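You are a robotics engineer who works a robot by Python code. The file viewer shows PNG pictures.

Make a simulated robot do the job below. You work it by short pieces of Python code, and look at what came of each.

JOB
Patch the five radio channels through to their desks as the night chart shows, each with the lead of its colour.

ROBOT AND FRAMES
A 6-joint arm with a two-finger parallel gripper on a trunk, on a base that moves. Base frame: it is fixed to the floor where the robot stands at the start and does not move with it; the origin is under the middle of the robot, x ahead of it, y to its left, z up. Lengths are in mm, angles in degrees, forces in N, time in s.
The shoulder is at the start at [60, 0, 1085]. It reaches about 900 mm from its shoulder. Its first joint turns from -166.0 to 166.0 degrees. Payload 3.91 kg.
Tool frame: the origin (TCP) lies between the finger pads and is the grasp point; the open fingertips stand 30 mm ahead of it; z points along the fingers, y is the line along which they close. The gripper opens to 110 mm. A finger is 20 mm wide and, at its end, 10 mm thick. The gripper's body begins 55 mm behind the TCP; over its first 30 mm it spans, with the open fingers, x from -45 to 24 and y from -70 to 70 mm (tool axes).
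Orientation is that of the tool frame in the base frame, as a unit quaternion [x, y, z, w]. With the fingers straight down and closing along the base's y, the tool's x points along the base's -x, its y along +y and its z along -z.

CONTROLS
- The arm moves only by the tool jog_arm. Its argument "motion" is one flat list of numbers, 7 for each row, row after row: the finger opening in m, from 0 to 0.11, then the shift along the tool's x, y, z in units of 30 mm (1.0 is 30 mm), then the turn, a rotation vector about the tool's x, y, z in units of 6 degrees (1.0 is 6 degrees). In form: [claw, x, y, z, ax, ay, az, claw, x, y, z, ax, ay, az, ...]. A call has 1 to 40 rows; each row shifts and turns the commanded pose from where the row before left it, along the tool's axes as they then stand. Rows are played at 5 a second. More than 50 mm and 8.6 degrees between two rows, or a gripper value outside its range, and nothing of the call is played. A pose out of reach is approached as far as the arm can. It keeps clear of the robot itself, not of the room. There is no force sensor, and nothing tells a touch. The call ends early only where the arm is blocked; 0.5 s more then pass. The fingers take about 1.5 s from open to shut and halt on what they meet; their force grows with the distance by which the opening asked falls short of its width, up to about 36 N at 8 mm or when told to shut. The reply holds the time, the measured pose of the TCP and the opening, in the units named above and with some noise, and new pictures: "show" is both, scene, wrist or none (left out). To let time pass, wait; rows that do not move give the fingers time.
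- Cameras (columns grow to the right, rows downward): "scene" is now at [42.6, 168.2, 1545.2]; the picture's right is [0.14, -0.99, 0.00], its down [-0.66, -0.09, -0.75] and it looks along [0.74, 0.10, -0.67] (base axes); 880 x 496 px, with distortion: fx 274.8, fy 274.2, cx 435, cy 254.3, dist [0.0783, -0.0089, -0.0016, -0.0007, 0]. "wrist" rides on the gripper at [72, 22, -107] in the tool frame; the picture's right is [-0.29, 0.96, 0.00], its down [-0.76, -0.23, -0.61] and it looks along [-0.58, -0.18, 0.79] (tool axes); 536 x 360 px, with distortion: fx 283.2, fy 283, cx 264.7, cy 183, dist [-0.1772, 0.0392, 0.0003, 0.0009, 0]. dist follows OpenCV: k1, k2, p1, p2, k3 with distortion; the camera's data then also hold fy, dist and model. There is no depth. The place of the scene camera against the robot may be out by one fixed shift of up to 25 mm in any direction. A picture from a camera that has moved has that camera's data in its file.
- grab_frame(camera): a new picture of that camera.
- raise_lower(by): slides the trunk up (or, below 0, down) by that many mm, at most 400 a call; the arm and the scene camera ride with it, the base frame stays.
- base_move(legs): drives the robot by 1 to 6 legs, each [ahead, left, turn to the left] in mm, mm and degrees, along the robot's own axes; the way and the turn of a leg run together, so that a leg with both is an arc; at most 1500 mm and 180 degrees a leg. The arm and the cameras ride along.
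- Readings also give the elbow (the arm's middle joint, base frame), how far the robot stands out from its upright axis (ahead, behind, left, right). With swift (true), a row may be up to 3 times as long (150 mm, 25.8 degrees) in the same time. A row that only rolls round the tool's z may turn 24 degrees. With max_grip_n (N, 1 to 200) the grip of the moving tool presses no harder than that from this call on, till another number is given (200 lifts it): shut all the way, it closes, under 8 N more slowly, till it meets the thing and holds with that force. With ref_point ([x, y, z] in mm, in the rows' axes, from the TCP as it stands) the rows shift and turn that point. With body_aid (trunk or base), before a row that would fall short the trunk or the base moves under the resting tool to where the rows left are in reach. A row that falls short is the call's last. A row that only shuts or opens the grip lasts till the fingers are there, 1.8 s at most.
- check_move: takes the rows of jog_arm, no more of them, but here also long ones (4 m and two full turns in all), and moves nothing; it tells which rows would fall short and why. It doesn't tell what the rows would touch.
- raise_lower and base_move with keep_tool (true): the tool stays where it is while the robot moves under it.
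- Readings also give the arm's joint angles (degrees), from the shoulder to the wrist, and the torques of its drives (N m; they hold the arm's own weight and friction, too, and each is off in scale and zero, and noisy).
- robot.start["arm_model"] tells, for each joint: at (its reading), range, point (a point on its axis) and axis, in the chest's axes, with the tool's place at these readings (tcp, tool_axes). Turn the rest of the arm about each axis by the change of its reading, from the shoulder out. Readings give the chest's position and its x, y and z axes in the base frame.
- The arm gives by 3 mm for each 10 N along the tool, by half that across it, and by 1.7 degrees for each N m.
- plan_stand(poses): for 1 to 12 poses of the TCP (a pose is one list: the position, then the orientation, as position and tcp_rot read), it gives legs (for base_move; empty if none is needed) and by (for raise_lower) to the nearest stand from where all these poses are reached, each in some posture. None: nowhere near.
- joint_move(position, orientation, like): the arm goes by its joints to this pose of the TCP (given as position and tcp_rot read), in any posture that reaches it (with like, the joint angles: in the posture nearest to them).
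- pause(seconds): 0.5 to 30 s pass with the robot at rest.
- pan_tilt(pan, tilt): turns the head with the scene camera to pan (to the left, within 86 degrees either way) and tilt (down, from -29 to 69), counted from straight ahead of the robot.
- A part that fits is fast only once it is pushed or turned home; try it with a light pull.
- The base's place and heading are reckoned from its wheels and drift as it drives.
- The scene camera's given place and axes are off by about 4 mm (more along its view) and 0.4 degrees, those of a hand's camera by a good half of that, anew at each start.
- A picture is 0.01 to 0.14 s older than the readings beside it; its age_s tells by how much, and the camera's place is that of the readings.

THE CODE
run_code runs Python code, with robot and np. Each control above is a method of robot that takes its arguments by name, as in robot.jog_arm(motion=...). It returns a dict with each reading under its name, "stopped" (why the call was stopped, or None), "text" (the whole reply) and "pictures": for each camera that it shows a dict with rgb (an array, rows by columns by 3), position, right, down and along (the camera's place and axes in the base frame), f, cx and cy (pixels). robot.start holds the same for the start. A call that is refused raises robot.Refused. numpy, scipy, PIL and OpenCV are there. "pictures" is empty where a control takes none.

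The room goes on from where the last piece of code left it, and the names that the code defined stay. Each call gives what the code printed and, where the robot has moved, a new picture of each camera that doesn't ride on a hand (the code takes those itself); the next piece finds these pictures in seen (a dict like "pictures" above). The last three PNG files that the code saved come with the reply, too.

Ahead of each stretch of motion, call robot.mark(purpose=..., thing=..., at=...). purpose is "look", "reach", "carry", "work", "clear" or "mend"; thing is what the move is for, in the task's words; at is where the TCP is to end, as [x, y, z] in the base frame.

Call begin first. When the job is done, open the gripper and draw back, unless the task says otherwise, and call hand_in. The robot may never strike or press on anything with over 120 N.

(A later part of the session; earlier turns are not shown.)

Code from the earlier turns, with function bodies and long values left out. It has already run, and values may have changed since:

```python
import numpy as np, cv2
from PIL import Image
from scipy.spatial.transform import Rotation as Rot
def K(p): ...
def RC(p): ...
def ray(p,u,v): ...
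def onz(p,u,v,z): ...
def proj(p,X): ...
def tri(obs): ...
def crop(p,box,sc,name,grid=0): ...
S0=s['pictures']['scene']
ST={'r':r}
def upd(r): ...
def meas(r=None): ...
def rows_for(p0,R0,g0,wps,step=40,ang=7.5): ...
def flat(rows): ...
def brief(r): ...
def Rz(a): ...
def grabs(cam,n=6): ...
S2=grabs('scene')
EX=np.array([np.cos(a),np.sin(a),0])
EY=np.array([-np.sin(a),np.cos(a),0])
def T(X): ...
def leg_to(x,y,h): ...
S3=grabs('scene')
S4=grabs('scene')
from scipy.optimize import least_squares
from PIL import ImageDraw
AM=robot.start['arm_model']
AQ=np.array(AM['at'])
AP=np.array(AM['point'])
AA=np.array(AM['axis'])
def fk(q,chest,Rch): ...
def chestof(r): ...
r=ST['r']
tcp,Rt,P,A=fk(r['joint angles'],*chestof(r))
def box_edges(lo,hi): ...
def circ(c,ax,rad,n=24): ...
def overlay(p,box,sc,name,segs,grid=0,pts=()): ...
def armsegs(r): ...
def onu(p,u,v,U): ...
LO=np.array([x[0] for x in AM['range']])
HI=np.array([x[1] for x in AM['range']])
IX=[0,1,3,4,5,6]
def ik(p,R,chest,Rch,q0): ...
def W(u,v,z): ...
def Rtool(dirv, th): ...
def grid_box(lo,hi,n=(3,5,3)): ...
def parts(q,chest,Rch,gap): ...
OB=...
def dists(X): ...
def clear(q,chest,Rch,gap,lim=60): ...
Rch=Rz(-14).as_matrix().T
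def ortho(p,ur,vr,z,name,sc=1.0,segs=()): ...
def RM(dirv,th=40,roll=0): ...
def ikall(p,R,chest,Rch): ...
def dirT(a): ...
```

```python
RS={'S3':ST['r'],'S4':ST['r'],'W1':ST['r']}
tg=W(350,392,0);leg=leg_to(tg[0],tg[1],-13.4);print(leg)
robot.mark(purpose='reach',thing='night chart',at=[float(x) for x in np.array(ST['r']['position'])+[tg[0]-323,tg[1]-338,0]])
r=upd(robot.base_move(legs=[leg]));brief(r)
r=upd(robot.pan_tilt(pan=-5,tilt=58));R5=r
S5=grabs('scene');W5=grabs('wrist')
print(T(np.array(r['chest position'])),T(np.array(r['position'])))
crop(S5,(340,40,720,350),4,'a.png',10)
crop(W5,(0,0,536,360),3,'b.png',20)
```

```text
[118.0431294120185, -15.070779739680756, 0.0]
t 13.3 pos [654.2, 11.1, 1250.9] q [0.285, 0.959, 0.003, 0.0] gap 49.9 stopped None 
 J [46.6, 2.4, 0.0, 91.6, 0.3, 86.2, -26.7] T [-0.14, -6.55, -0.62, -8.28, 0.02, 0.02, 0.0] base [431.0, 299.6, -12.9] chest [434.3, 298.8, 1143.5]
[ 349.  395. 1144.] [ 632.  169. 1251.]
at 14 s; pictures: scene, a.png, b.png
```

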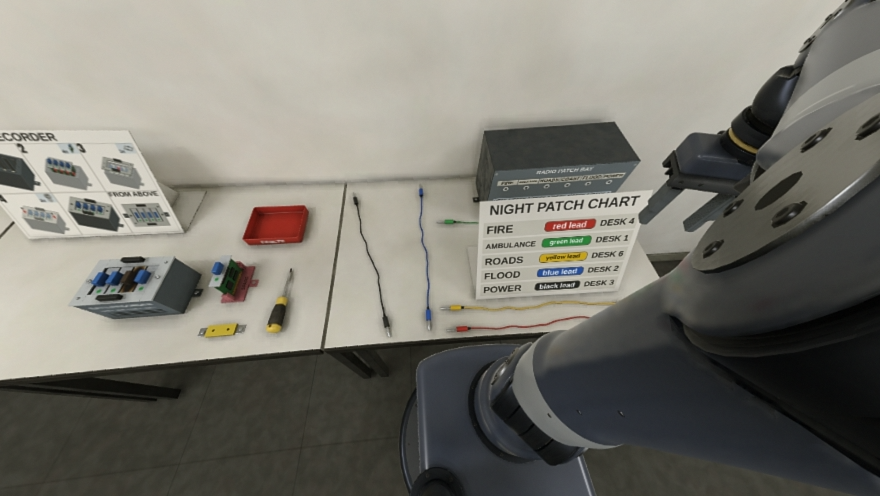

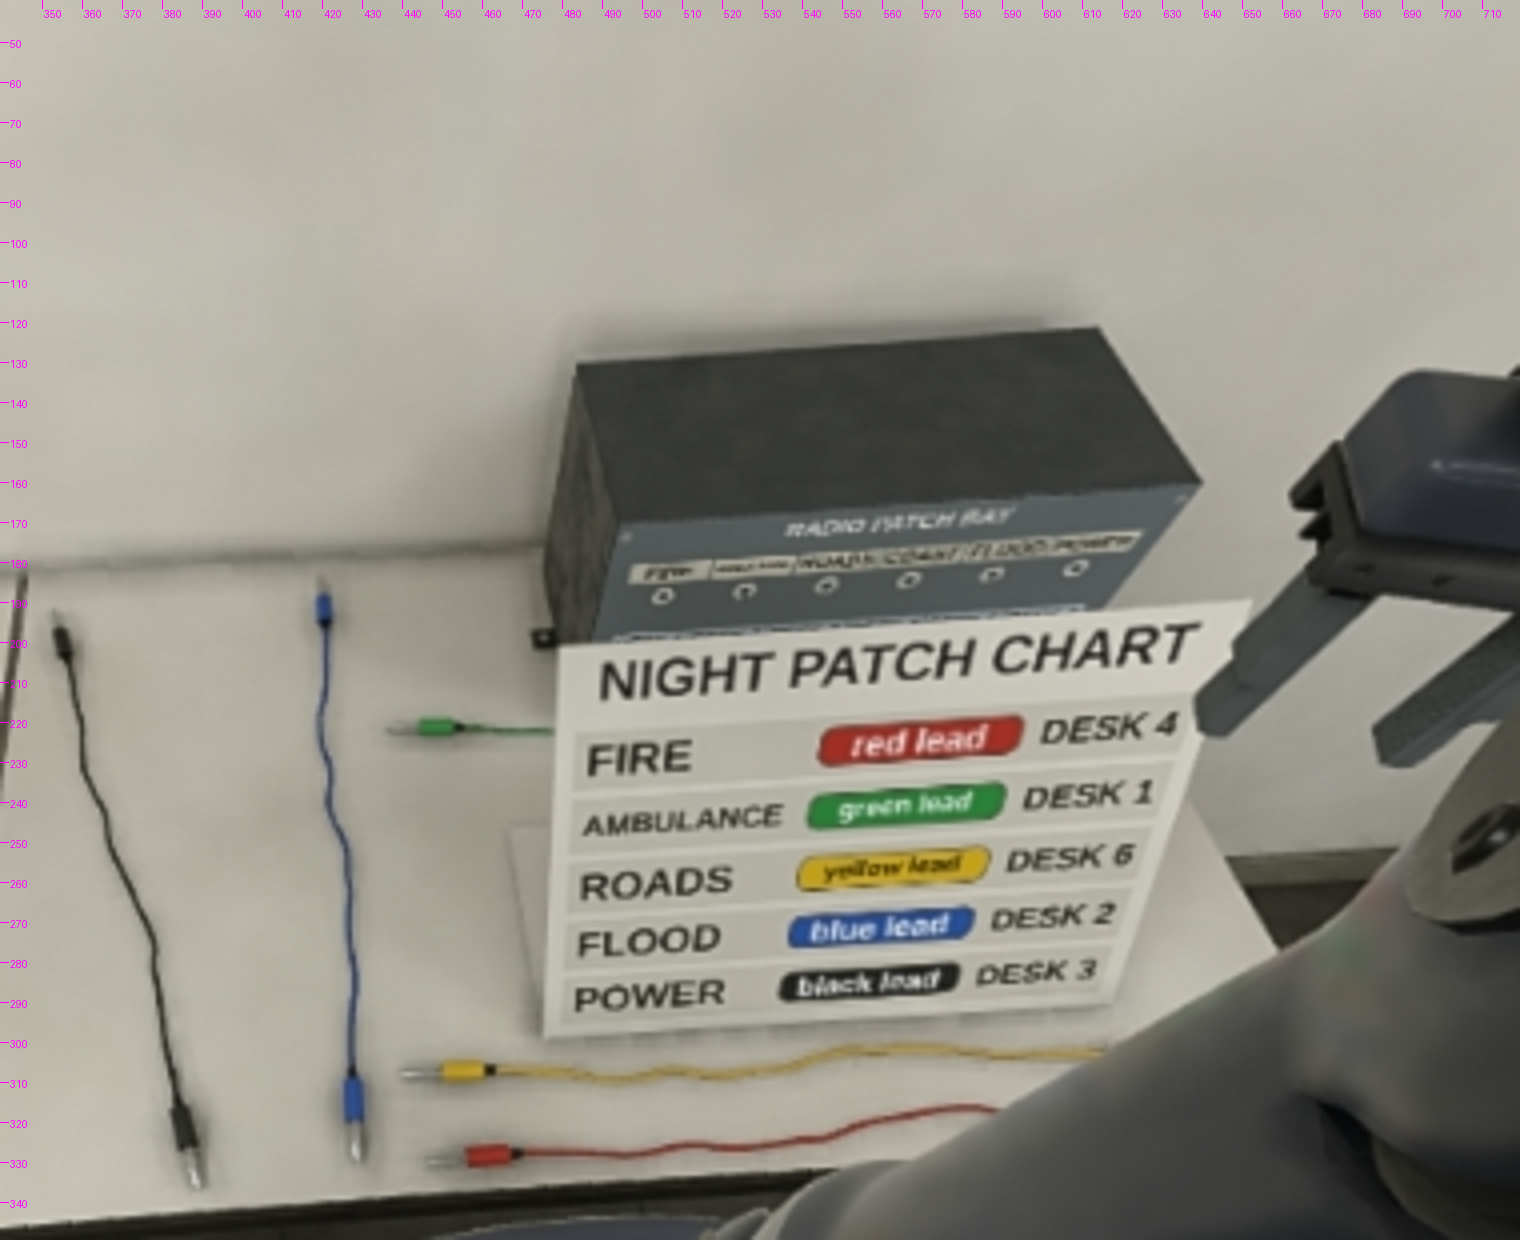

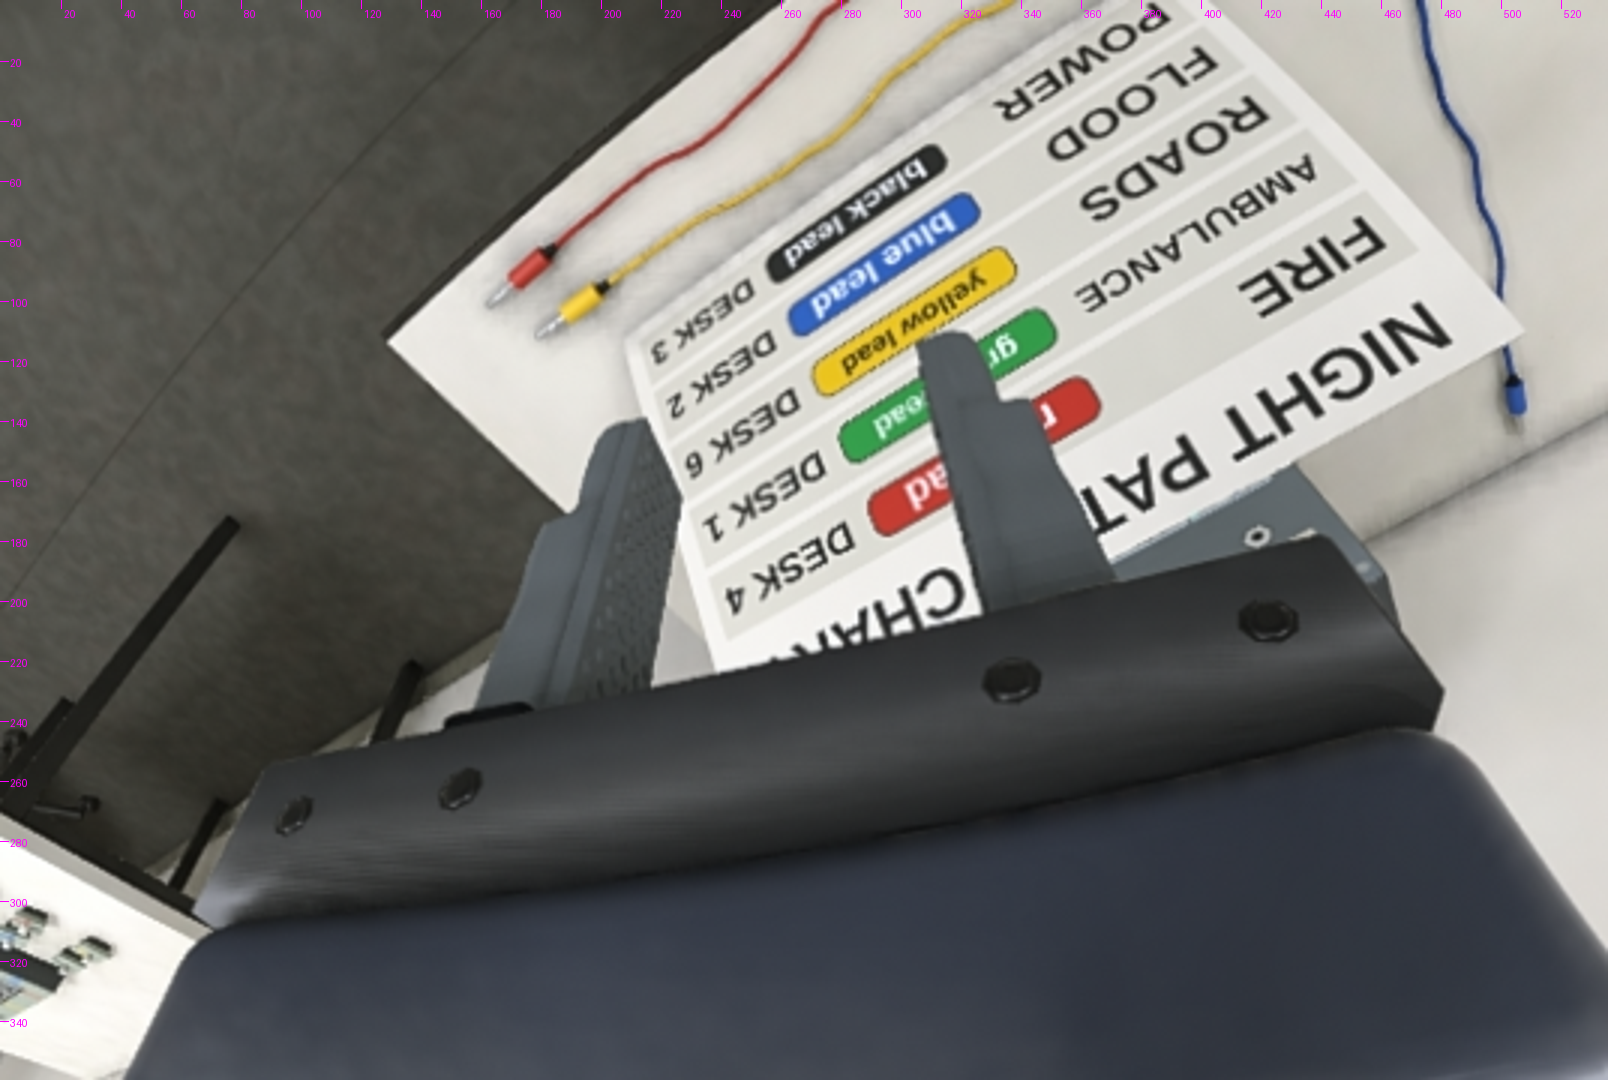

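```python
VIEWS={}
def snap(name,cam='wrist',n=6):
    rs=[robot.grab_frame(camera=cam) for i in range(n)];ps=[x['pictures'][cam] for x in rs]
    p=dict(ps[-1]); p['rgb']=np.clip(np.mean([q['rgb'].astype(float) for q in ps],0)+.5,0,255).astype(np.uint8)
    for k in ('position','right','down','along'): p[k]=np.mean([q[k] for q in ps],0)
    p['cam']=cam;p['r']=ST['r']
    if 'position' in rs[0] and 'tcp_rot' in rs[0]:
        p['tcp']=np.mean([x['position'] for x in rs],0);p['R']=Rot.from_quat([x['tcp_rot'] for x in rs]).mean()
    VIEWS[name]=p;return p
x=robot.grab_frame(camera='wrist');print({k:v for k,v in x.items() if k!='pictures'})
print([robot.grab_frame(camera='wrist')['pictures']['wrist']['position'] for i in range(4)])
def sim(wps,p0=None,R0=None,g0=None,q0=None,step=40,lim=40,verbose=True):
    r=ST['r']
    if p0 is None: p0,R0=meas();g0=r['finger_gap'];q0=r['joint angles']
    rows=rows_for(p0,R0,g0,wps,step);p=p0.copy();R=R0;q=np.array(q0,float);ch=chestof(r);worst={};mx=0;me=0;qs=[q]
    for w in rows:
        p=p+R.apply(np.array(w[1:4])*30);R=R*Rot.from_rotvec(np.radians(np.array(w[4:7])*6))
        qn,e=ik(p,R,*ch,q);mx=max(mx,np.abs(qn-q).max());me=max(me,e);q=qn;qs.append(q)
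        for k,d in clear(q,*ch,w[0]*1000,lim).items(): worst[k]=min(worst.get(k,999),d)
    qs=np.array(qs)[:,IX]
    if verbose: print('rows',len(rows),'maxstep',round(mx,1),'err',round(me,1),'end',q[IX].round(),'min',qs.min(0).round(),'max',qs.max(0).round(),worst)
    return rows,q
sl=np.radians(31);SU=np.sin(sl)*EX+np.cos(sl)*np.array([0,0,1.])
def frame(x,z):
    z=np.array(z,float)/np.linalg.norm(z);x=np.array(x,float)-np.dot(x,z)*z;x/=np.linalg.norm(x);return Rot.from_matrix(np.array([x,np.cross(z,x),z]).T)
Rcg=frame(-EY,-SU)
wps=[(W(840,180,1190),frame(-EY,[0,0,-1]),50)]
rows,q=sim(wps)
sim(wps+[(W(837,180,1054)+80*SU,Rcg,50),(W(837,180,1054),Rcg,50)])
print(robot.check_move(motion=flat(rows))['text'])
```

```text
{'stopped': None, 'text': 'taken', 'taken': ''}
[array([ 604.2,   67.7, 1358.7]), array([ 604.2,   67.7, 1358.7]), array([ 604.2,   67.7, 1358.7]), array([ 604.2,   67.7, 1358.7])]
rows 15 maxstep 6.4 err 0.0 end [  27.   30.   69.   -0.   81. -117.] min [  27.    2.   69.   -0.   81. -117.] max [ 47.  30.  92.   0.  86. -27.] {}
rows 23 maxstep 6.6 err 0.0 end [  23.   54.   58.  -11.   97. -110.] min [  21.    2.   42.  -11.   81. -117.] max [ 47.  56.  92.   0. 111. -27.] {'fing-chart': 22}
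every row is in reach
at 14 s; pictures: scene
```

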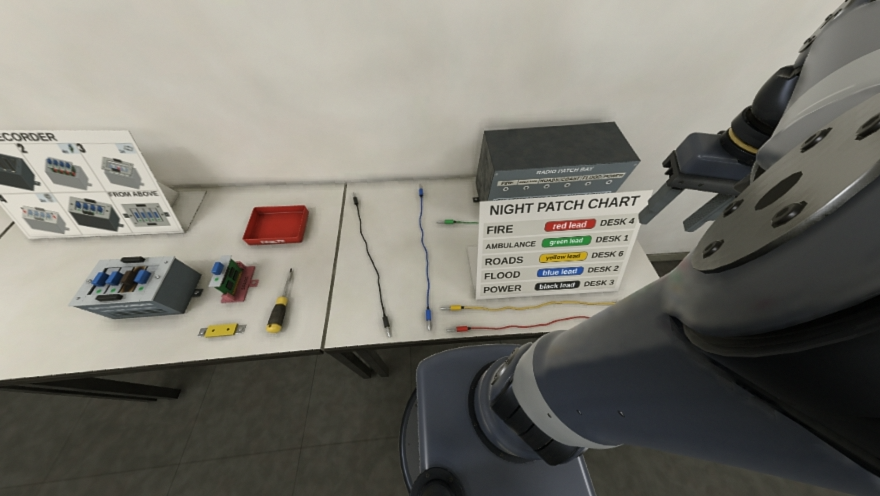

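```python
LOG=[]
def go(wps,step=40,extra=(),start=None,**kw):
    if start is None: p0,R0=meas()
    else: p0,R0=start
    g0=ST.get('g',ST['r']['finger_gap'])
    rows=rows_for(p0,R0,g0,wps,step)+list(extra)
    for i in range(0,len(rows),40):
        r=upd(robot.jog_arm(motion=flat(rows[i:i+40]),**kw))
        if r['stopped']: break
    ST['g']=rows[-1][0]*1000;ST['cmd']=(np.array(wps[-1][0],float),wps[-1][1])
    p,R=meas();e=p-ST['cmd'][0];LOG.append(r)
    print('t',r['t'],'T',Tf(p),'err',Tf(e),'rot',np.degrees((ST['cmd'][1].inv()*R).as_rotvec()).round(2),'gap',r['finger_gap'],'stopped',r['stopped'],'\n J',r['joint angles'],'Tq',r['joint torques'],'chest',r['chest position'])
    return r
def Tf(X): return np.array([X@EX,X@EY,X[2]]).round(1)
def L(X): return [float(round(x,1)) for x in X]
ST['g']=50
robot.mark(purpose='reach',thing='night chart',at=L(W(837,180,1054)))
r=go([(W(850,180,1185),frame(-EY,[0,0,-1]-.25*EX),50)])
W6=snap('W6');S6=snap('S6','scene')
crop(W6,(0,0,536,360),3,'b.png',20)
```

```text
t 18.5 T [ 848.7  177.  1185.5] err [-1.3 -3.   0.5] rot [0.32 0.18 0.25] gap 49.9 stopped None 
 J [24.7, 38.4, 0.0, 57.3, -5.7, 96.8, -113.8] Tq [0.24, -17.46, -0.65, -7.37, -0.06, 0.2, -0.01] chest [435.7, 298.0, 1143.9]
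at 19 s; pictures: scene, b.png
```

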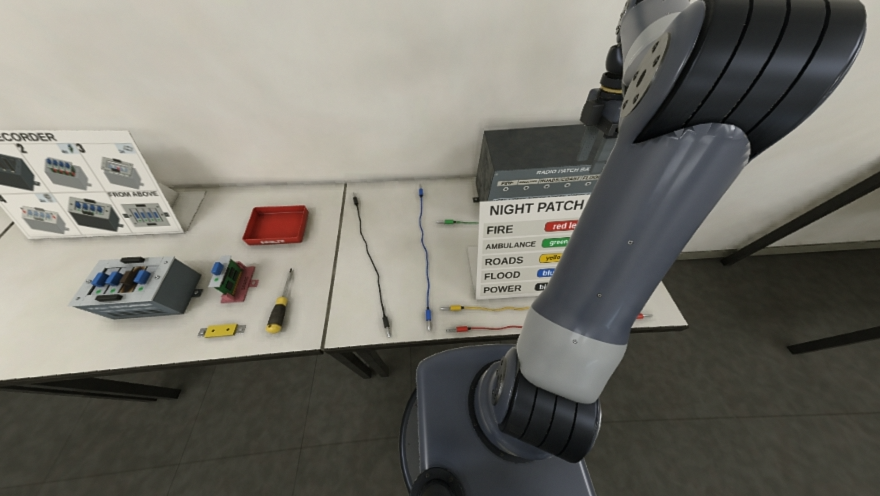

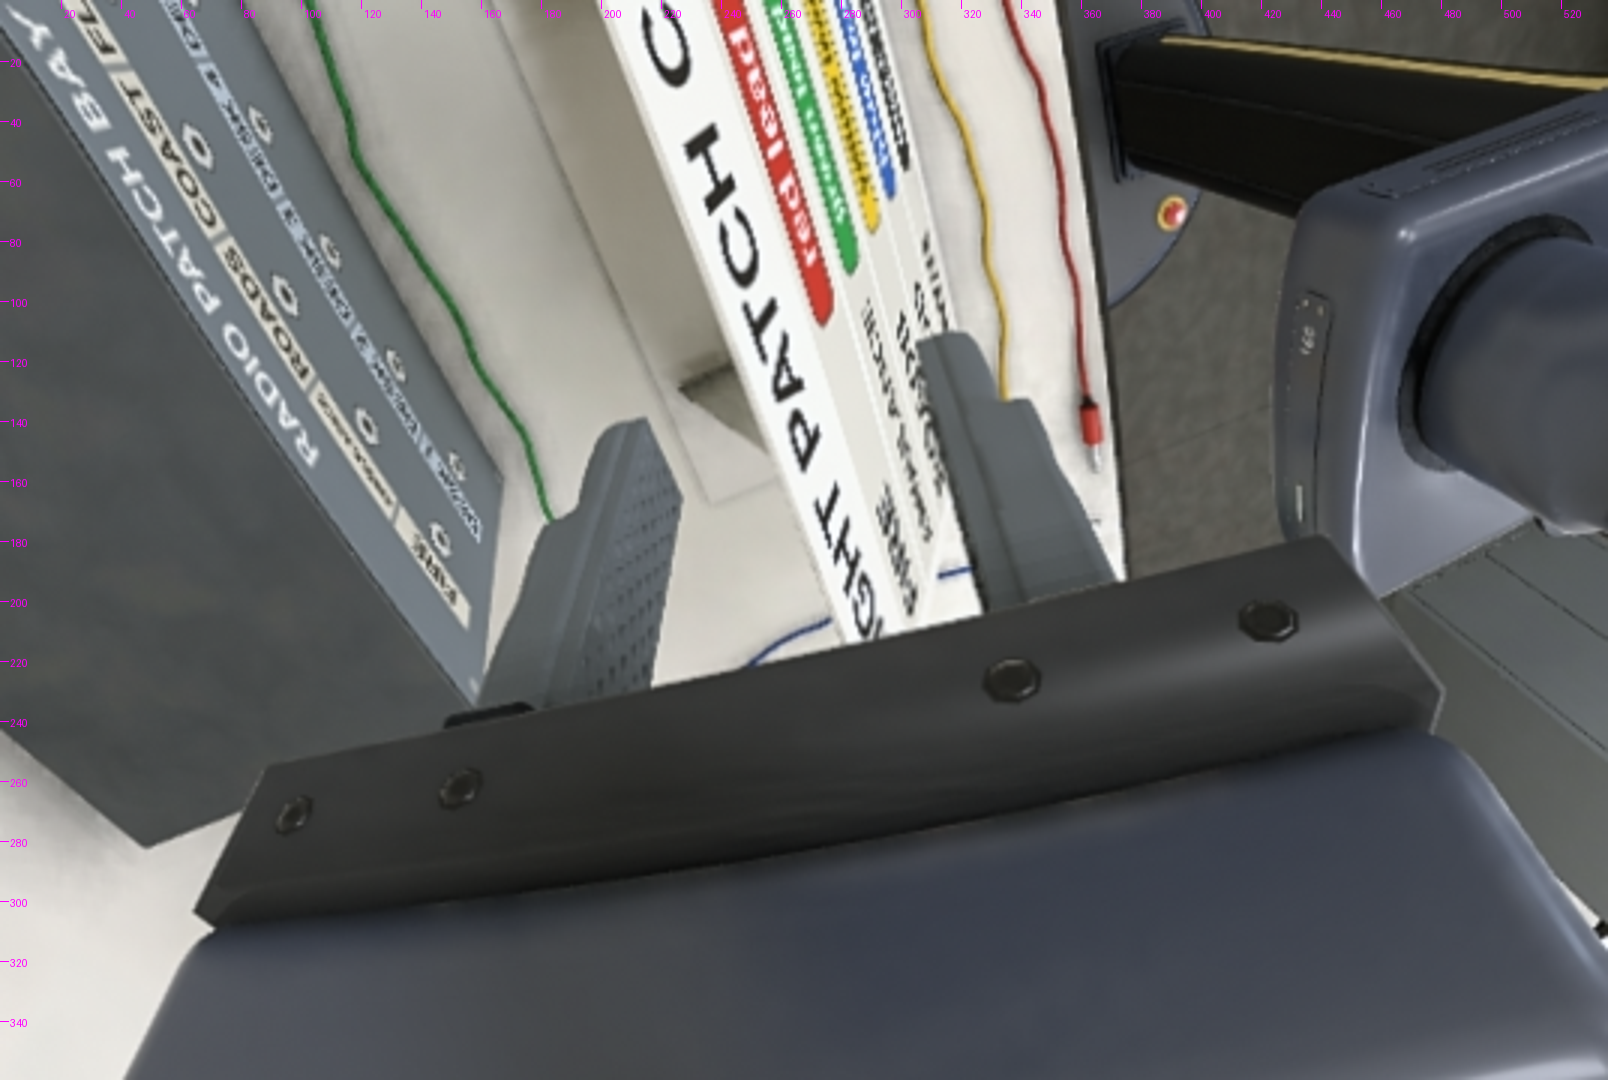

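```python
VIEWS['S5']=S5;S5['cam']='scene';S5['r']=R5;VIEWS['W5']=W5;W5['cam']='wrist';W5['r']=R5
OBS={}
def ob(view,**kw):
    for k,v in kw.items(): OBS.setdefault(k,{})[view]=v
ob('W5',cTL=(507.5,109.5),cBR=(208,112),lred=(366,133),lgreen=(351.5,110),lyel=(338,89),U1=(418.7,178),redR=(176,88),bTL=(462.5,192.5),bluef=(505,131.5),tc=(128.5,113.5),yR=(193.7,100.3),rblack=(255.3,89.5),rblue=(262.5,106.5))
ob('S5',cTL=(478.8,200.5),cBR=(617.5,290),lred=(543.7,226),lgreen=(541,242),lyel=(538.3,257.5),U1=(505,188),U2=(525.3,187),U3=(545.7,185.5),U4=(566.3,184.3),redL=(461,328),foot=(466.7,246),bTLb=(483.3,130.3),bTL=(494,170),bluef=(420,191),rblack=(579,283.5),rblue=(583,269.5))
ob('W6',lred=(273.7,108),lgreen=(283,90.5),lyel=(290.5,77),U1=(146.3,179),U2=(122,141.5),U3=(94.7,98),U4=(65,48),redL=(363.3,141),foot=(236,167),bTLb=(48.5,282))
ob('S6',tc=(688.5,326))
CAL=dict(scene=np.zeros(6),wrist=np.zeros(6));DV={}
def corr(p,c=None,dv=None):
    c=CAL[p['cam']] if c is None else c
    if dv is not None: c=c+dv
    M=RC(p);q=dict(p);q['position']=np.array(p['position'])+(c[:3] if p['cam']=='scene' else M.T@c[:3])
    M2=Rot.from_rotvec(np.radians(c[3:])).as_matrix().T@M
    q['right'],q['down'],q['along']=M2;return q
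def cv_(name): return corr(VIEWS[name],None,DV.get(name))
def fproj(p,X):
    c=(np.atleast_2d(X)-p['position'])@RC(p).T;x=c[:,0]/c[:,2];y=c[:,1]/c[:,2];r2=x*x+y*y;k1,k2,p1,p2,k3=p['dist']
    f=1+k1*r2+k2*r2*r2+k3*r2**3
    return np.c_[p['f']*(x*f+2*p1*x*y+p2*(r2+2*x*x))+p['cx'],p['fy']*(y*f+p1*(r2+2*y*y)+2*p2*x*y)+p['cy']]
PT={}
def ba(show=True):
    names=[k for k in OBS if len(OBS[k])>1];vs=sorted({v for k in names for v in OBS[k]})
    X0=[tri([(cv_(v),*uv) for v,uv in OBS[k].items()])[0] for k in names]
    idx={v:[i for i,k in enumerate(names) if v in OBS[k]] for v in vs};UV={v:np.array([OBS[names[i]][v] for i in idx[v]]) for v in vs}
    def f(x,det=False):
        cs=dict(scene=x[:6],wrist=x[6:12]);dv=x[12:12+6*len(vs)].reshape(-1,6);X=x[12+6*len(vs):].reshape(-1,3)
        res=[x[:6]/[14,14,14,.4,.4,.4],x[6:12]/[2,2,3,.25,.25,.25],(dv/[.4,.4,.4,.08,.08,.08]).ravel()];D={}
        for j,v in enumerate(vs):
            p=VIEWS[v];e=fproj(corr(p,cs[p['cam']],dv[j]),X[idx[v]])-UV[v];res.append(e.ravel()/.4);D[v]=e
        return D if det else np.concatenate(res)
    s_=least_squares(f,np.r_[CAL['scene'],CAL['wrist'],np.zeros(6*len(vs)),np.ravel(X0)],loss='soft_l1',f_scale=2.5,x_scale='jac')
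    x=s_.x;CAL['scene']=x[:6];CAL['wrist']=x[6:12]
    for j,v in enumerate(vs): DV[v]=x[12+6*j:18+6*j]
    X=x[12+6*len(vs):].reshape(-1,3);D=f(x,True);sd=np.sqrt(np.diag(np.linalg.inv(s_.jac.T@s_.jac)))
    print('scene',x[:6].round(2),'wrist',x[6:12].round(2),'sd',sd[6:12].round(2))
    for i,k in enumerate(names):
        PT[k]=X[i]
        if show: print(k,Tf(X[i]),sd[12+6*len(vs)+3*i:][:3].round(1),{v:round(float(np.linalg.norm(D[v][idx[v].index(i)])),1) for v in OBS[k]})
ba()
crop(W6,(170,0,330,220),6,'b.png',10)
```

```text
scene [13.95 -7.58 -7.04 -0.28 -0.09 -0.27] wrist [ 0.03 -0.55 -1.38  0.07  0.1   0.19] sd [1.66 1.73 2.51 0.19 0.18 0.2 ]
cTL [ 841.   396.7 1063. ] [2.6 1.7 4.4] {'W5': 0.4, 'S5': 0.9}
cBR [684.3  -6.5 831.8] [2.4 4.5 8.6] {'W5': 0.2, 'S5': 0.2}
lred [805.6 225.6 998.9] [1.  0.9 4.3] {'W5': 0.3, 'S5': 1.0, 'W6': 0.3}
lgreen [781.9 224.8 958.9] [0.9 0.9 4.8] {'W5': 0.4, 'S5': 0.7, 'W6': 0.1}
lyel [758.1 224.6 918. ] [0.9 0.9 5.2] {'W5': 0.5, 'S5': 0.7, 'W6': 0.1}
U1 [996.8 275.2 941.6] [3.3 1.5 5.5] {'W5': 0.5, 'S5': 0.6, 'W6': 0.1}
bTL [ 997.4  323.5 1019.4] [4.4 1.5 5.3] {'W5': 0.3, 'S5': 0.5}
bluef [1135.8  540.3  806.8] [8.1 3.3 9. ] {'W5': 0.2, 'S5': 0.4}
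tc [ 583.7 -156.   808. ] [ 3.7  8.9 12.7] {'W5': 0.3, 'S6': 0.2}
rblack [701.5 100.6 846.5] [2.  2.6 7.4] {'W5': 0.4, 'S5': 0.7}
rblue [722.7 101.6 889.6] [1.9 2.6 6.9] {'W5': 0.6, 'S5': 1.0}
U2 [996.3 211.3 943.2] [3.1 1.8 5.5] {'S5': 0.1, 'W6': 0.0}
U3 [996.8 147.8 943.5] [3.  2.4 5.7] {'S5': 0.2, 'W6': 0.1}
U4 [997.9  83.4 942.1] [3.  3.2 6.1] {'S5': 0.2, 'W6': 0.1}
redL [607.4 447.  806.5] [1.9 3.1 7. ] {'S5': 0.1, 'W6': 0.1}
foot [883.  394.2 800.2] [2.5 2.1 7.3] {'S5': 0.0, 'W6': 0.0}
bTLb [1184.4  325.1 1014.1] [6.  2.1 4.8] {'S5': 0.2, 'W6': 0.1}
at 19 s; pictures: b.png
```

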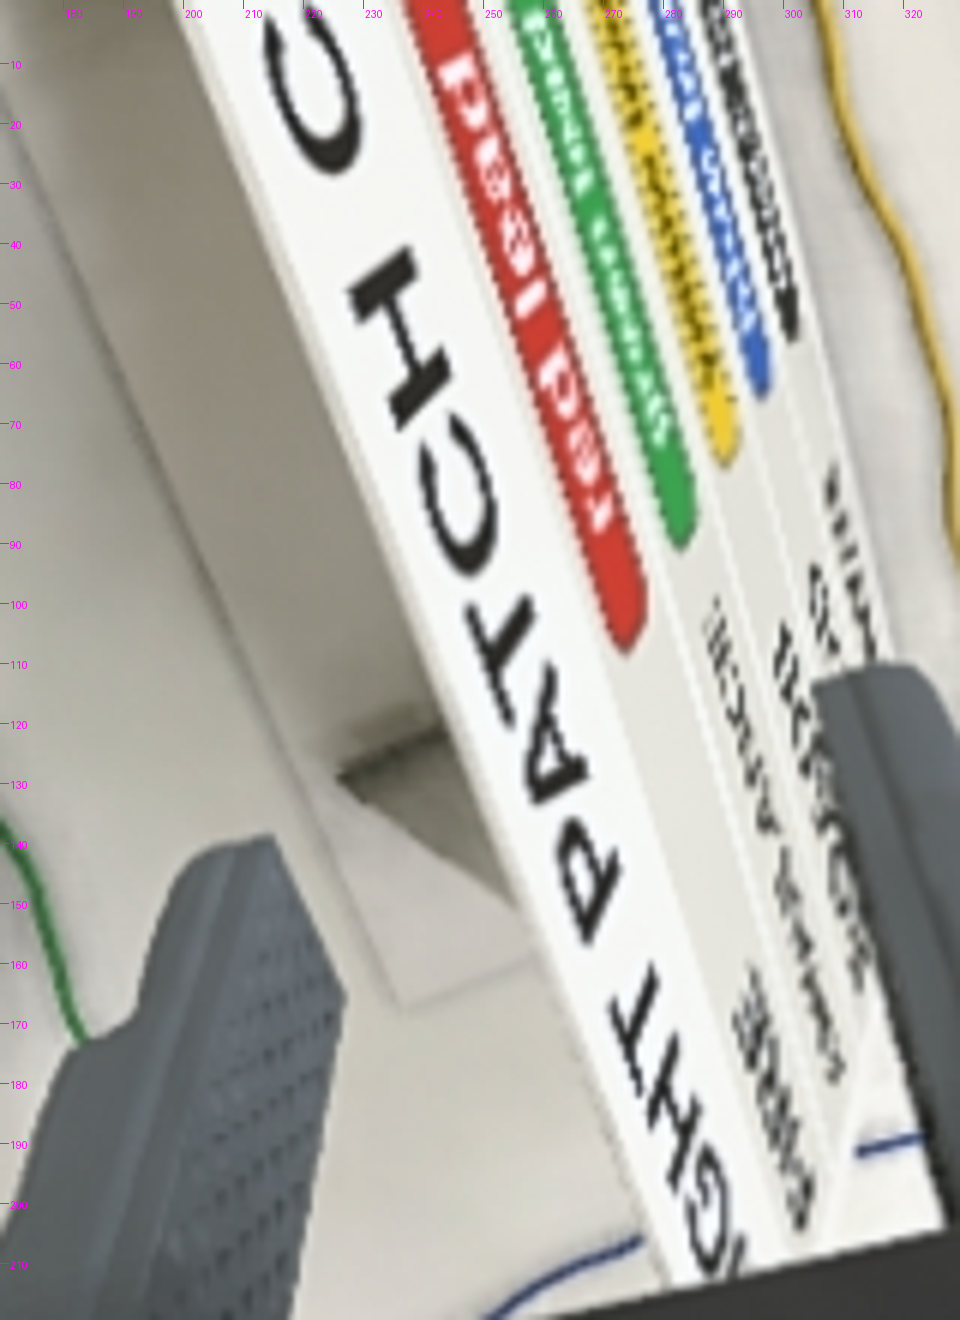

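```python
a5=cv_('S5');w6=cv_('W6');w5=cv_('W5')
print('top S5',[Tf(onz(a5,*uv,1064)) for uv in [(478.8,200.5),(652.5,189)]])
print('top W6 front',[Tf(onz(w6,*uv,1064)) for uv in [(203,0),(238,100),(284,211)]])
print('top W6 back',[Tf(onz(w6,*uv,1062)) for uv in [(199.5,0),(235,100),(281,211)]])
print('bot S5',[Tf(onz(a5,*uv,803)) for uv in [(475,299),(617.5,290)]],'W5',Tf(onz(w5,208,112,803)))
print('foot',[Tf(onz(w6,*uv,803)) for uv in [(236,167),(170,17),(258,160),(226,129),(243,122)]])
print('edge',[Tf(onz(a5,*uv,800)) for uv in [(340,346),(545,331.5),(0,381)]],[Tf(onz(w6,*uv,800)) for uv in [(353,0),(375,190)]])
print('bay',[Tf(onz(a5,*uv,1017)) for uv in [(494,170),(640,160)]],[Tf(onz(w6,*uv,1017)) for uv in [(0,13),(156,232)]])
ortho(a5,(480,1280),(-250,1250),803,'a.png',1.1,[('red',[(490,757),(910,757),(910,952),(490,952),(490,757)])])
```

```text
top S5 [array([ 843. ,  396.6, 1064. ]), array([ 845. ,  -22.6, 1064. ])]
top W6 front [array([ 840.9,  100.3, 1064. ]), array([ 842.7,  181.3, 1064. ]), array([ 838.2,  315.3, 1064. ])]
top W6 back [array([ 843.2,   99.4, 1062. ]), array([ 845.,  181., 1062.]), array([ 841.2,  315.4, 1062. ])]
bot S5 [array([691.6, 394.5, 803. ]), array([695.3, -27.7, 803. ])] W5 [691.  -18.1 803. ]
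foot [array([882.9, 392.6, 803. ]), array([884.6,  98.9, 803. ]), array([836.6, 396.6, 803. ]), array([871.5, 309. , 803. ]), array([837.5, 308.6, 803. ])]
edge [array([584.3, 777.2, 800. ]), array([585.8, 215.3, 800. ]), array([ 576.5, 1533. ,  800. ])] [array([583.2, 166.1, 800. ]), array([586.4, 605.6, 800. ])]
bay [array([ 997.8,  323.2, 1017. ]), array([ 999.6,  -91.3, 1017. ])] [array([1000. ,   42.9, 1017. ]), array([ 995.2,  311.4, 1017. ])]
at 19 s; pictures: a.png
```

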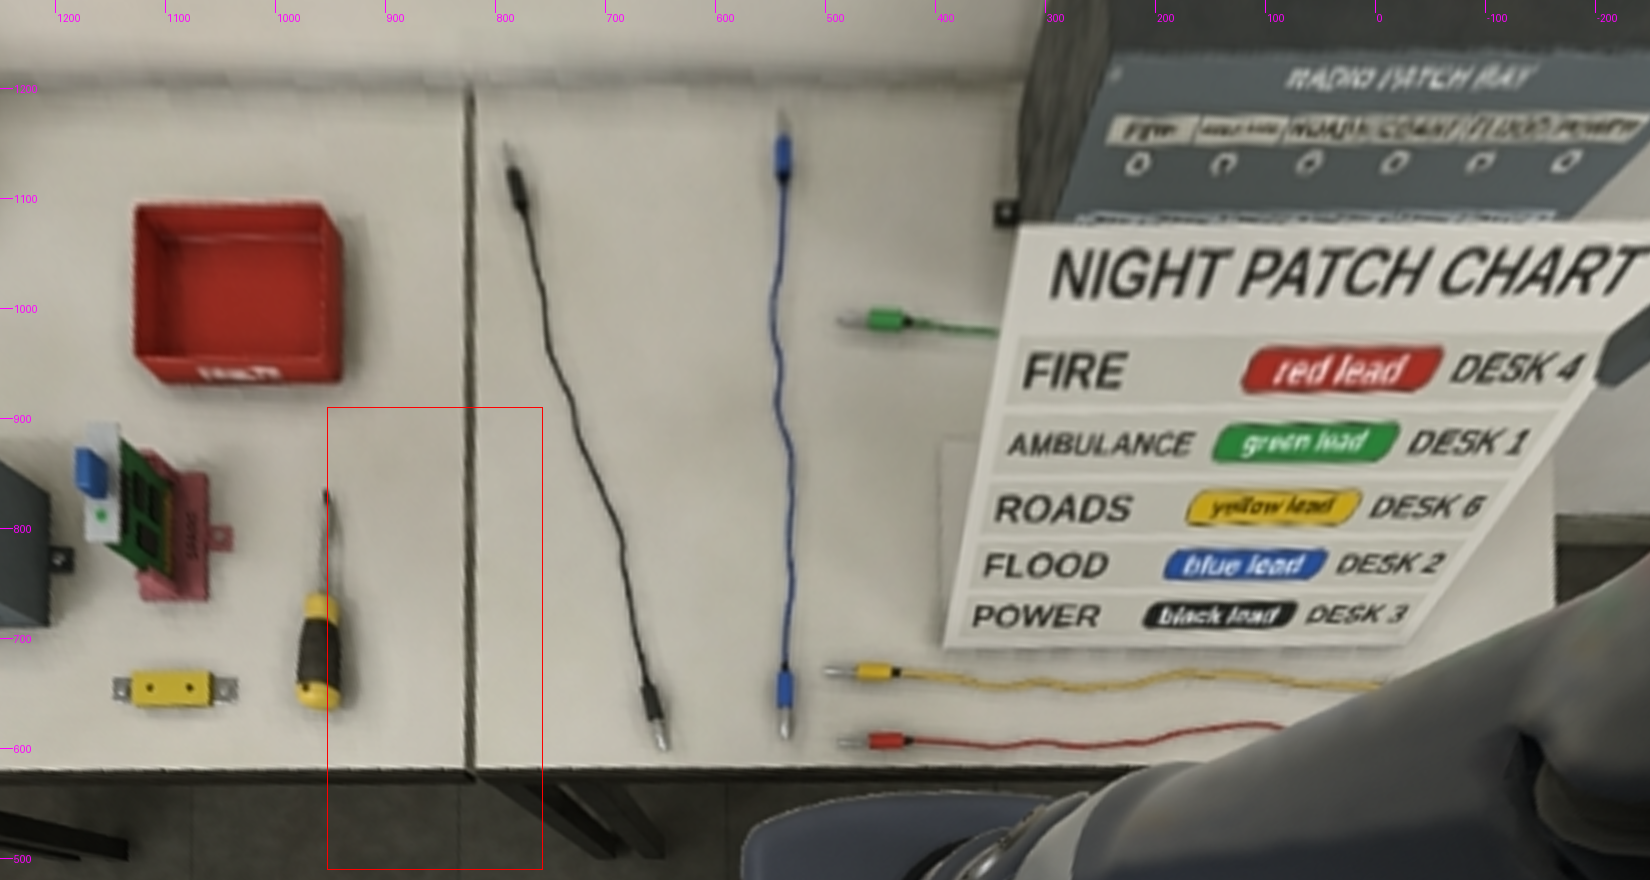

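```python
OB.update(ZT=800,bay=(np.array([997,-97,700]),np.array([1188,326,1019.])),cb=np.array([693,802.]),ct=np.array([843.5,1062.5]),cv=(-24,396))
sl=np.radians(30);SU=np.sin(sl)*EX+np.cos(sl)*np.array([0,0,1.]);Rcg=frame(-EY,-SU)
CG=W(843.5,186,1062.5)-20*SU
wps=[(CG+80*SU,Rcg,40),(CG,Rcg,36,27)]
sim(wps)
r=go(wps)
W7=snap('W7')
w7=cv_('W7')
top=[(W(843.5,100,1062.5),W(843.5,300,1062.5))]
overlay(w7,(0,0,536,360),3,'b.png',[('red',top)],20)
```

```text
rows 6 maxstep 5.8 err 0.0 end [  22.   53.   62.  -11.   94. -110.] min [  21.   38.   46.  -11.   94. -114.] max [  25.   54.   62.   -6.  108. -110.] {'fing-chart': 15, 'body-chart': 32}
t 20.7 T [ 833.7  188.3 1043.5] err [ 0.2  2.3 -1.7] rot [-0.27 -0.17 -0.33] gap 36.3 stopped None 
 J [22.3, 52.9, 0.0, 61.4, -10.6, 94.2, -109.8] Tq [-0.44, -19.19, -0.65, -6.57, -0.23, 0.64, -0.02] chest [435.9, 297.9, 1143.9]
at 21 s; pictures: scene, b.png
```

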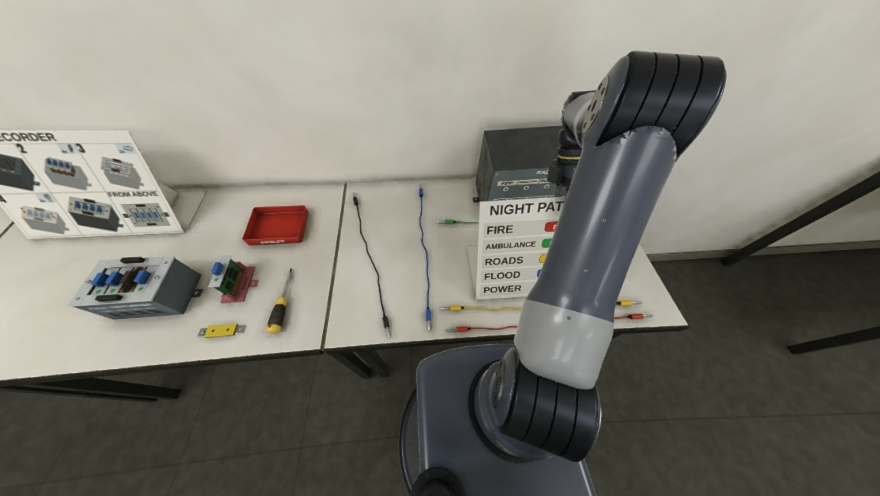

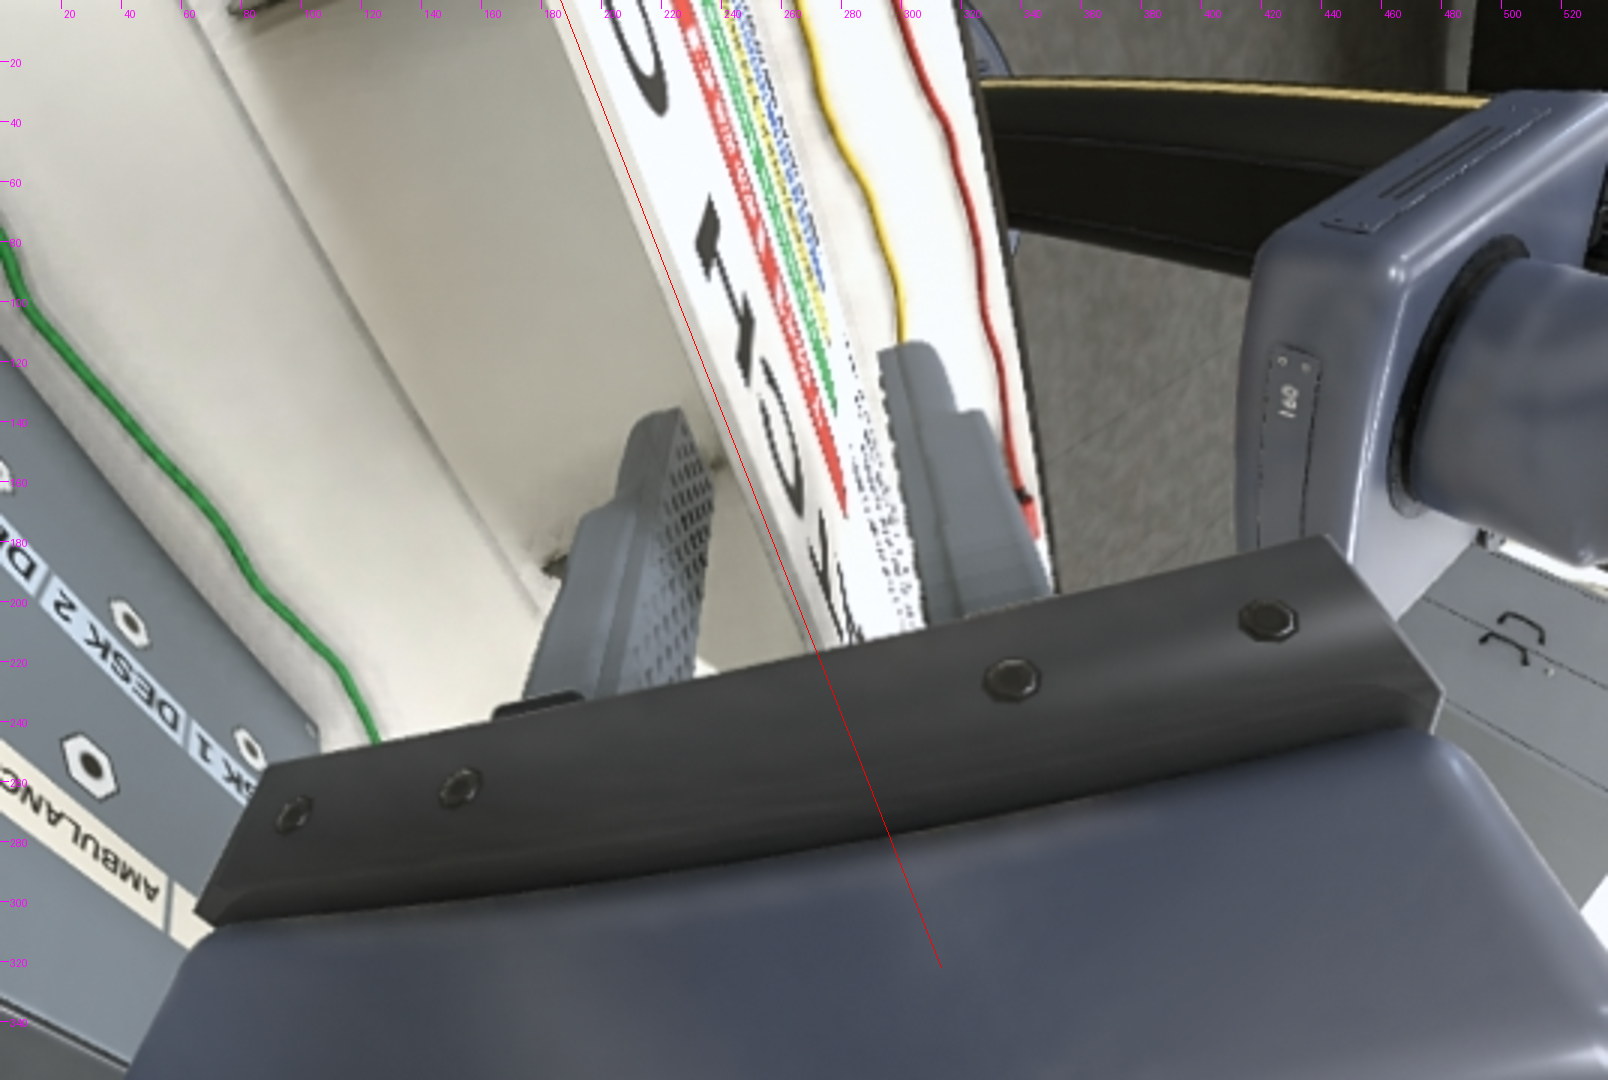

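```python
def compose(c,rows):
    p,R=c[0].copy(),c[1]
    for w in rows:
        p=p+R.apply(np.array(w[1:4])*30);R=R*Rot.from_rotvec(np.radians(np.array(w[4:7])*6))
    return p,R
p1,R1=meas(LOG[0]);t1=(W(850,180,1185),frame(-EY,[0,0,-1]-.25*EX))
c2=compose(t1,rows_for(p1,R1,50,wps));p2,R2=meas();print('cmd est vs meas',Tf(p2-c2[0]),np.degrees((c2[1].inv()*R2).as_rotvec()).round(2))
ST['cmd']=c2
def go(wps,step=40,extra=(),**kw):
    p0,R0=ST['cmd'];g0=ST['g']
    rows=(rows_for(p0,R0,g0,wps,step) if wps else [])+list(extra)
    for i in range(0,len(rows),40):
        r=upd(robot.jog_arm(motion=flat(rows[i:i+40]),**kw))
        if r['stopped']: break
    ST['g']=rows[-1][0]*1000;ST['cmd']=compose((p0,R0),rows)
    p,R=meas();e=p-ST['cmd'][0];LOG.append(r)
    print('t',r['t'],'T',Tf(p),'err',Tf(e),'rot',np.degrees((ST['cmd'][1].inv()*R).as_rotvec()).round(2),'gap',r['finger_gap'],'stopped',r['stopped'],'\n J',r['joint angles'],'Tq',r['joint torques'],'chest',r['chest position'])
    if r['stopped']: print(r['text'])
    return r
def grip(g): return [[g/1000,0,0,0,0,0,0]]
UP=np.array([0,0,1.])
r=go([],extra=grip(0))
CHOME=ST['cmd'];CHOME_M=meas()
robot.mark(purpose='carry',thing='night chart',at=L(CHOME[0]+6*UP))
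r=go([(CHOME[0]+6*UP,CHOME[1],0,3)])
W8=snap('W8');S8=snap('S8','scene')
crop(W8,(0,0,536,360),3,'b.png',20)
```

```text
cmd est vs meas [-0.3 -1.3 -1.3] [ 0.05 -0.06 -0.03]
t 21.4 T [ 833.5  188.2 1043.9] err [-0.5 -1.3 -0.9] rot [0.03 0.16 0.1 ] gap 3.0 stopped None 
 J [22.3, 52.8, 0.0, 61.5, -10.6, 94.1, -109.7] Tq [-0.34, -18.85, -0.54, -5.88, -0.02, 0.19, -0.03] chest [435.7, 298.0, 1143.9]
t 22.3 T [ 832.4  187.7 1049.8] err [-1.6 -1.9 -1. ] rot [ 0.14  0.01 -0.02] gap 2.7 stopped None 
 J [22.3, 52.4, 0.0, 61.3, -10.5, 94.6, -110.0] Tq [-0.16, -21.0, -0.58, -7.15, -0.31, 1.07, -0.01] chest [436.1, 297.8, 1143.8]
at 22 s; pictures: scene, b.png
```

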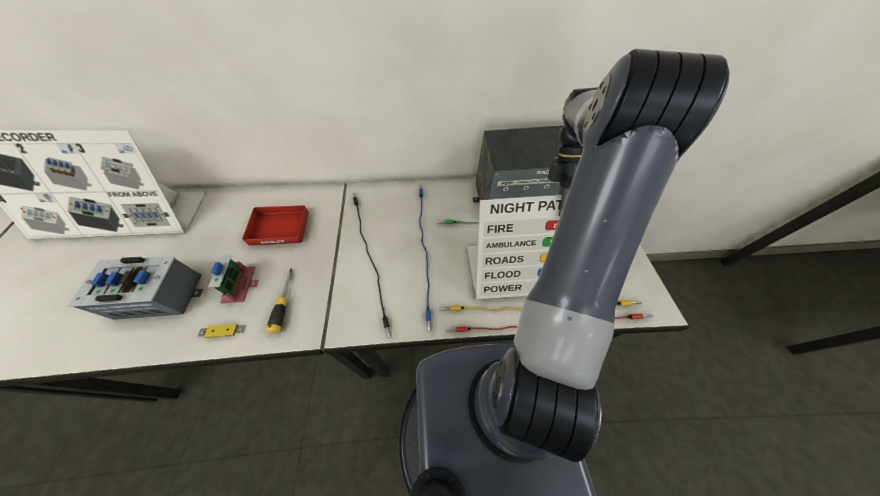

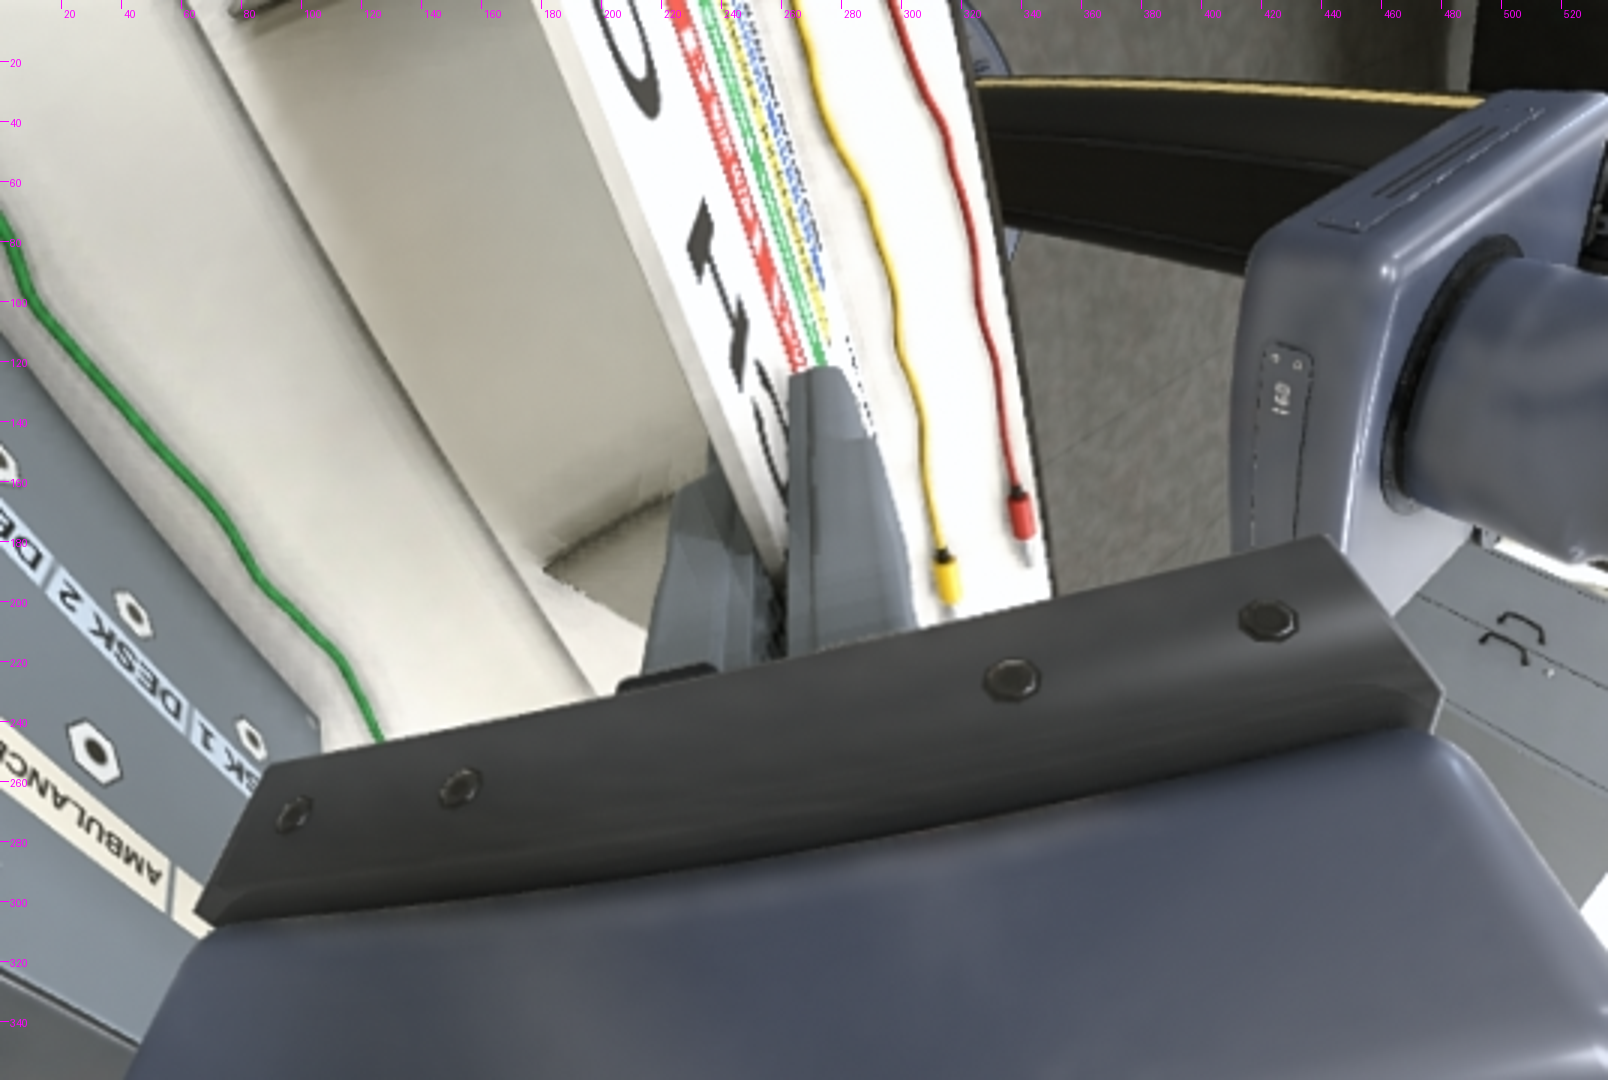

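```python
def chart_pose(cu,cvv,rot,dz):
    c0=W(788,186,0);off=CHOME[0]-c0
    return (W(cu,cvv,dz)+Rz(rot).apply(off),Rz(rot)*CHOME[1],0)
cpath=[(788,186,0,30),(790,230,-2,50),(795,330,-12,55),(798,450,-28,55),(795,600,-52,55),(775,720,-72,55),(730,795,-82,52),(700,824,-84,42),(700,824,-84,14)]
wps=[chart_pose(*c)+(35,) for c in cpath]
for c in cpath:
    cs=[(np.array(c[:2])+Rz(c[2]).apply([a_,b_,0])[:2]).round() for a_ in (-96,96) for b_ in (-210,210)];print(c,cs)
OB['cv']=(3000,3001)
rows,q=sim(wps,*ST['cmd'],0,ST['r']['joint angles'])
print(robot.check_move(motion=flat(rows))['text'])
```

```text
(788, 186, 0, 30) [array([692., -24.]), array([692., 396.]), array([884., -24.]), array([884., 396.])]
(790, 230, -2, 50) [array([687.,  23.]), array([701., 443.]), array([879.,  17.]), array([893., 437.])]
(795, 330, -12, 55) [array([657., 145.]), array([745., 555.]), array([845., 105.]), array([933., 515.])]
(798, 450, -28, 55) [array([615., 310.]), array([812., 680.]), array([784., 220.]), array([981., 590.])]
(795, 600, -52, 55) [array([570., 546.]), array([901., 805.]), array([689., 395.]), array([1020.,  654.])]
(775, 720, -72, 55) [array([546., 746.]), array([945., 876.]), array([605., 564.]), array([1004.,  694.])]
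(730, 795, -82, 52) [array([509., 861.]), array([925., 919.]), array([535., 671.]), array([951., 729.])]
(700, 824, -84, 42) [array([481., 898.]), array([899., 941.]), array([501., 707.]), array([919., 750.])]
(700, 824, -84, 14) [array([481., 898.]), array([899., 941.]), array([501., 707.]), array([919., 750.])]
rows 24 maxstep 7.5 err 0.0 end [-42.  33.  95.  39.  40.   8.] min [ -42.   30.   60.  -11.   40. -110.] max [ 22.  52.  95.  39. 100.  12.] {}
every row is in reach
at 22 s; pictures: scene
```

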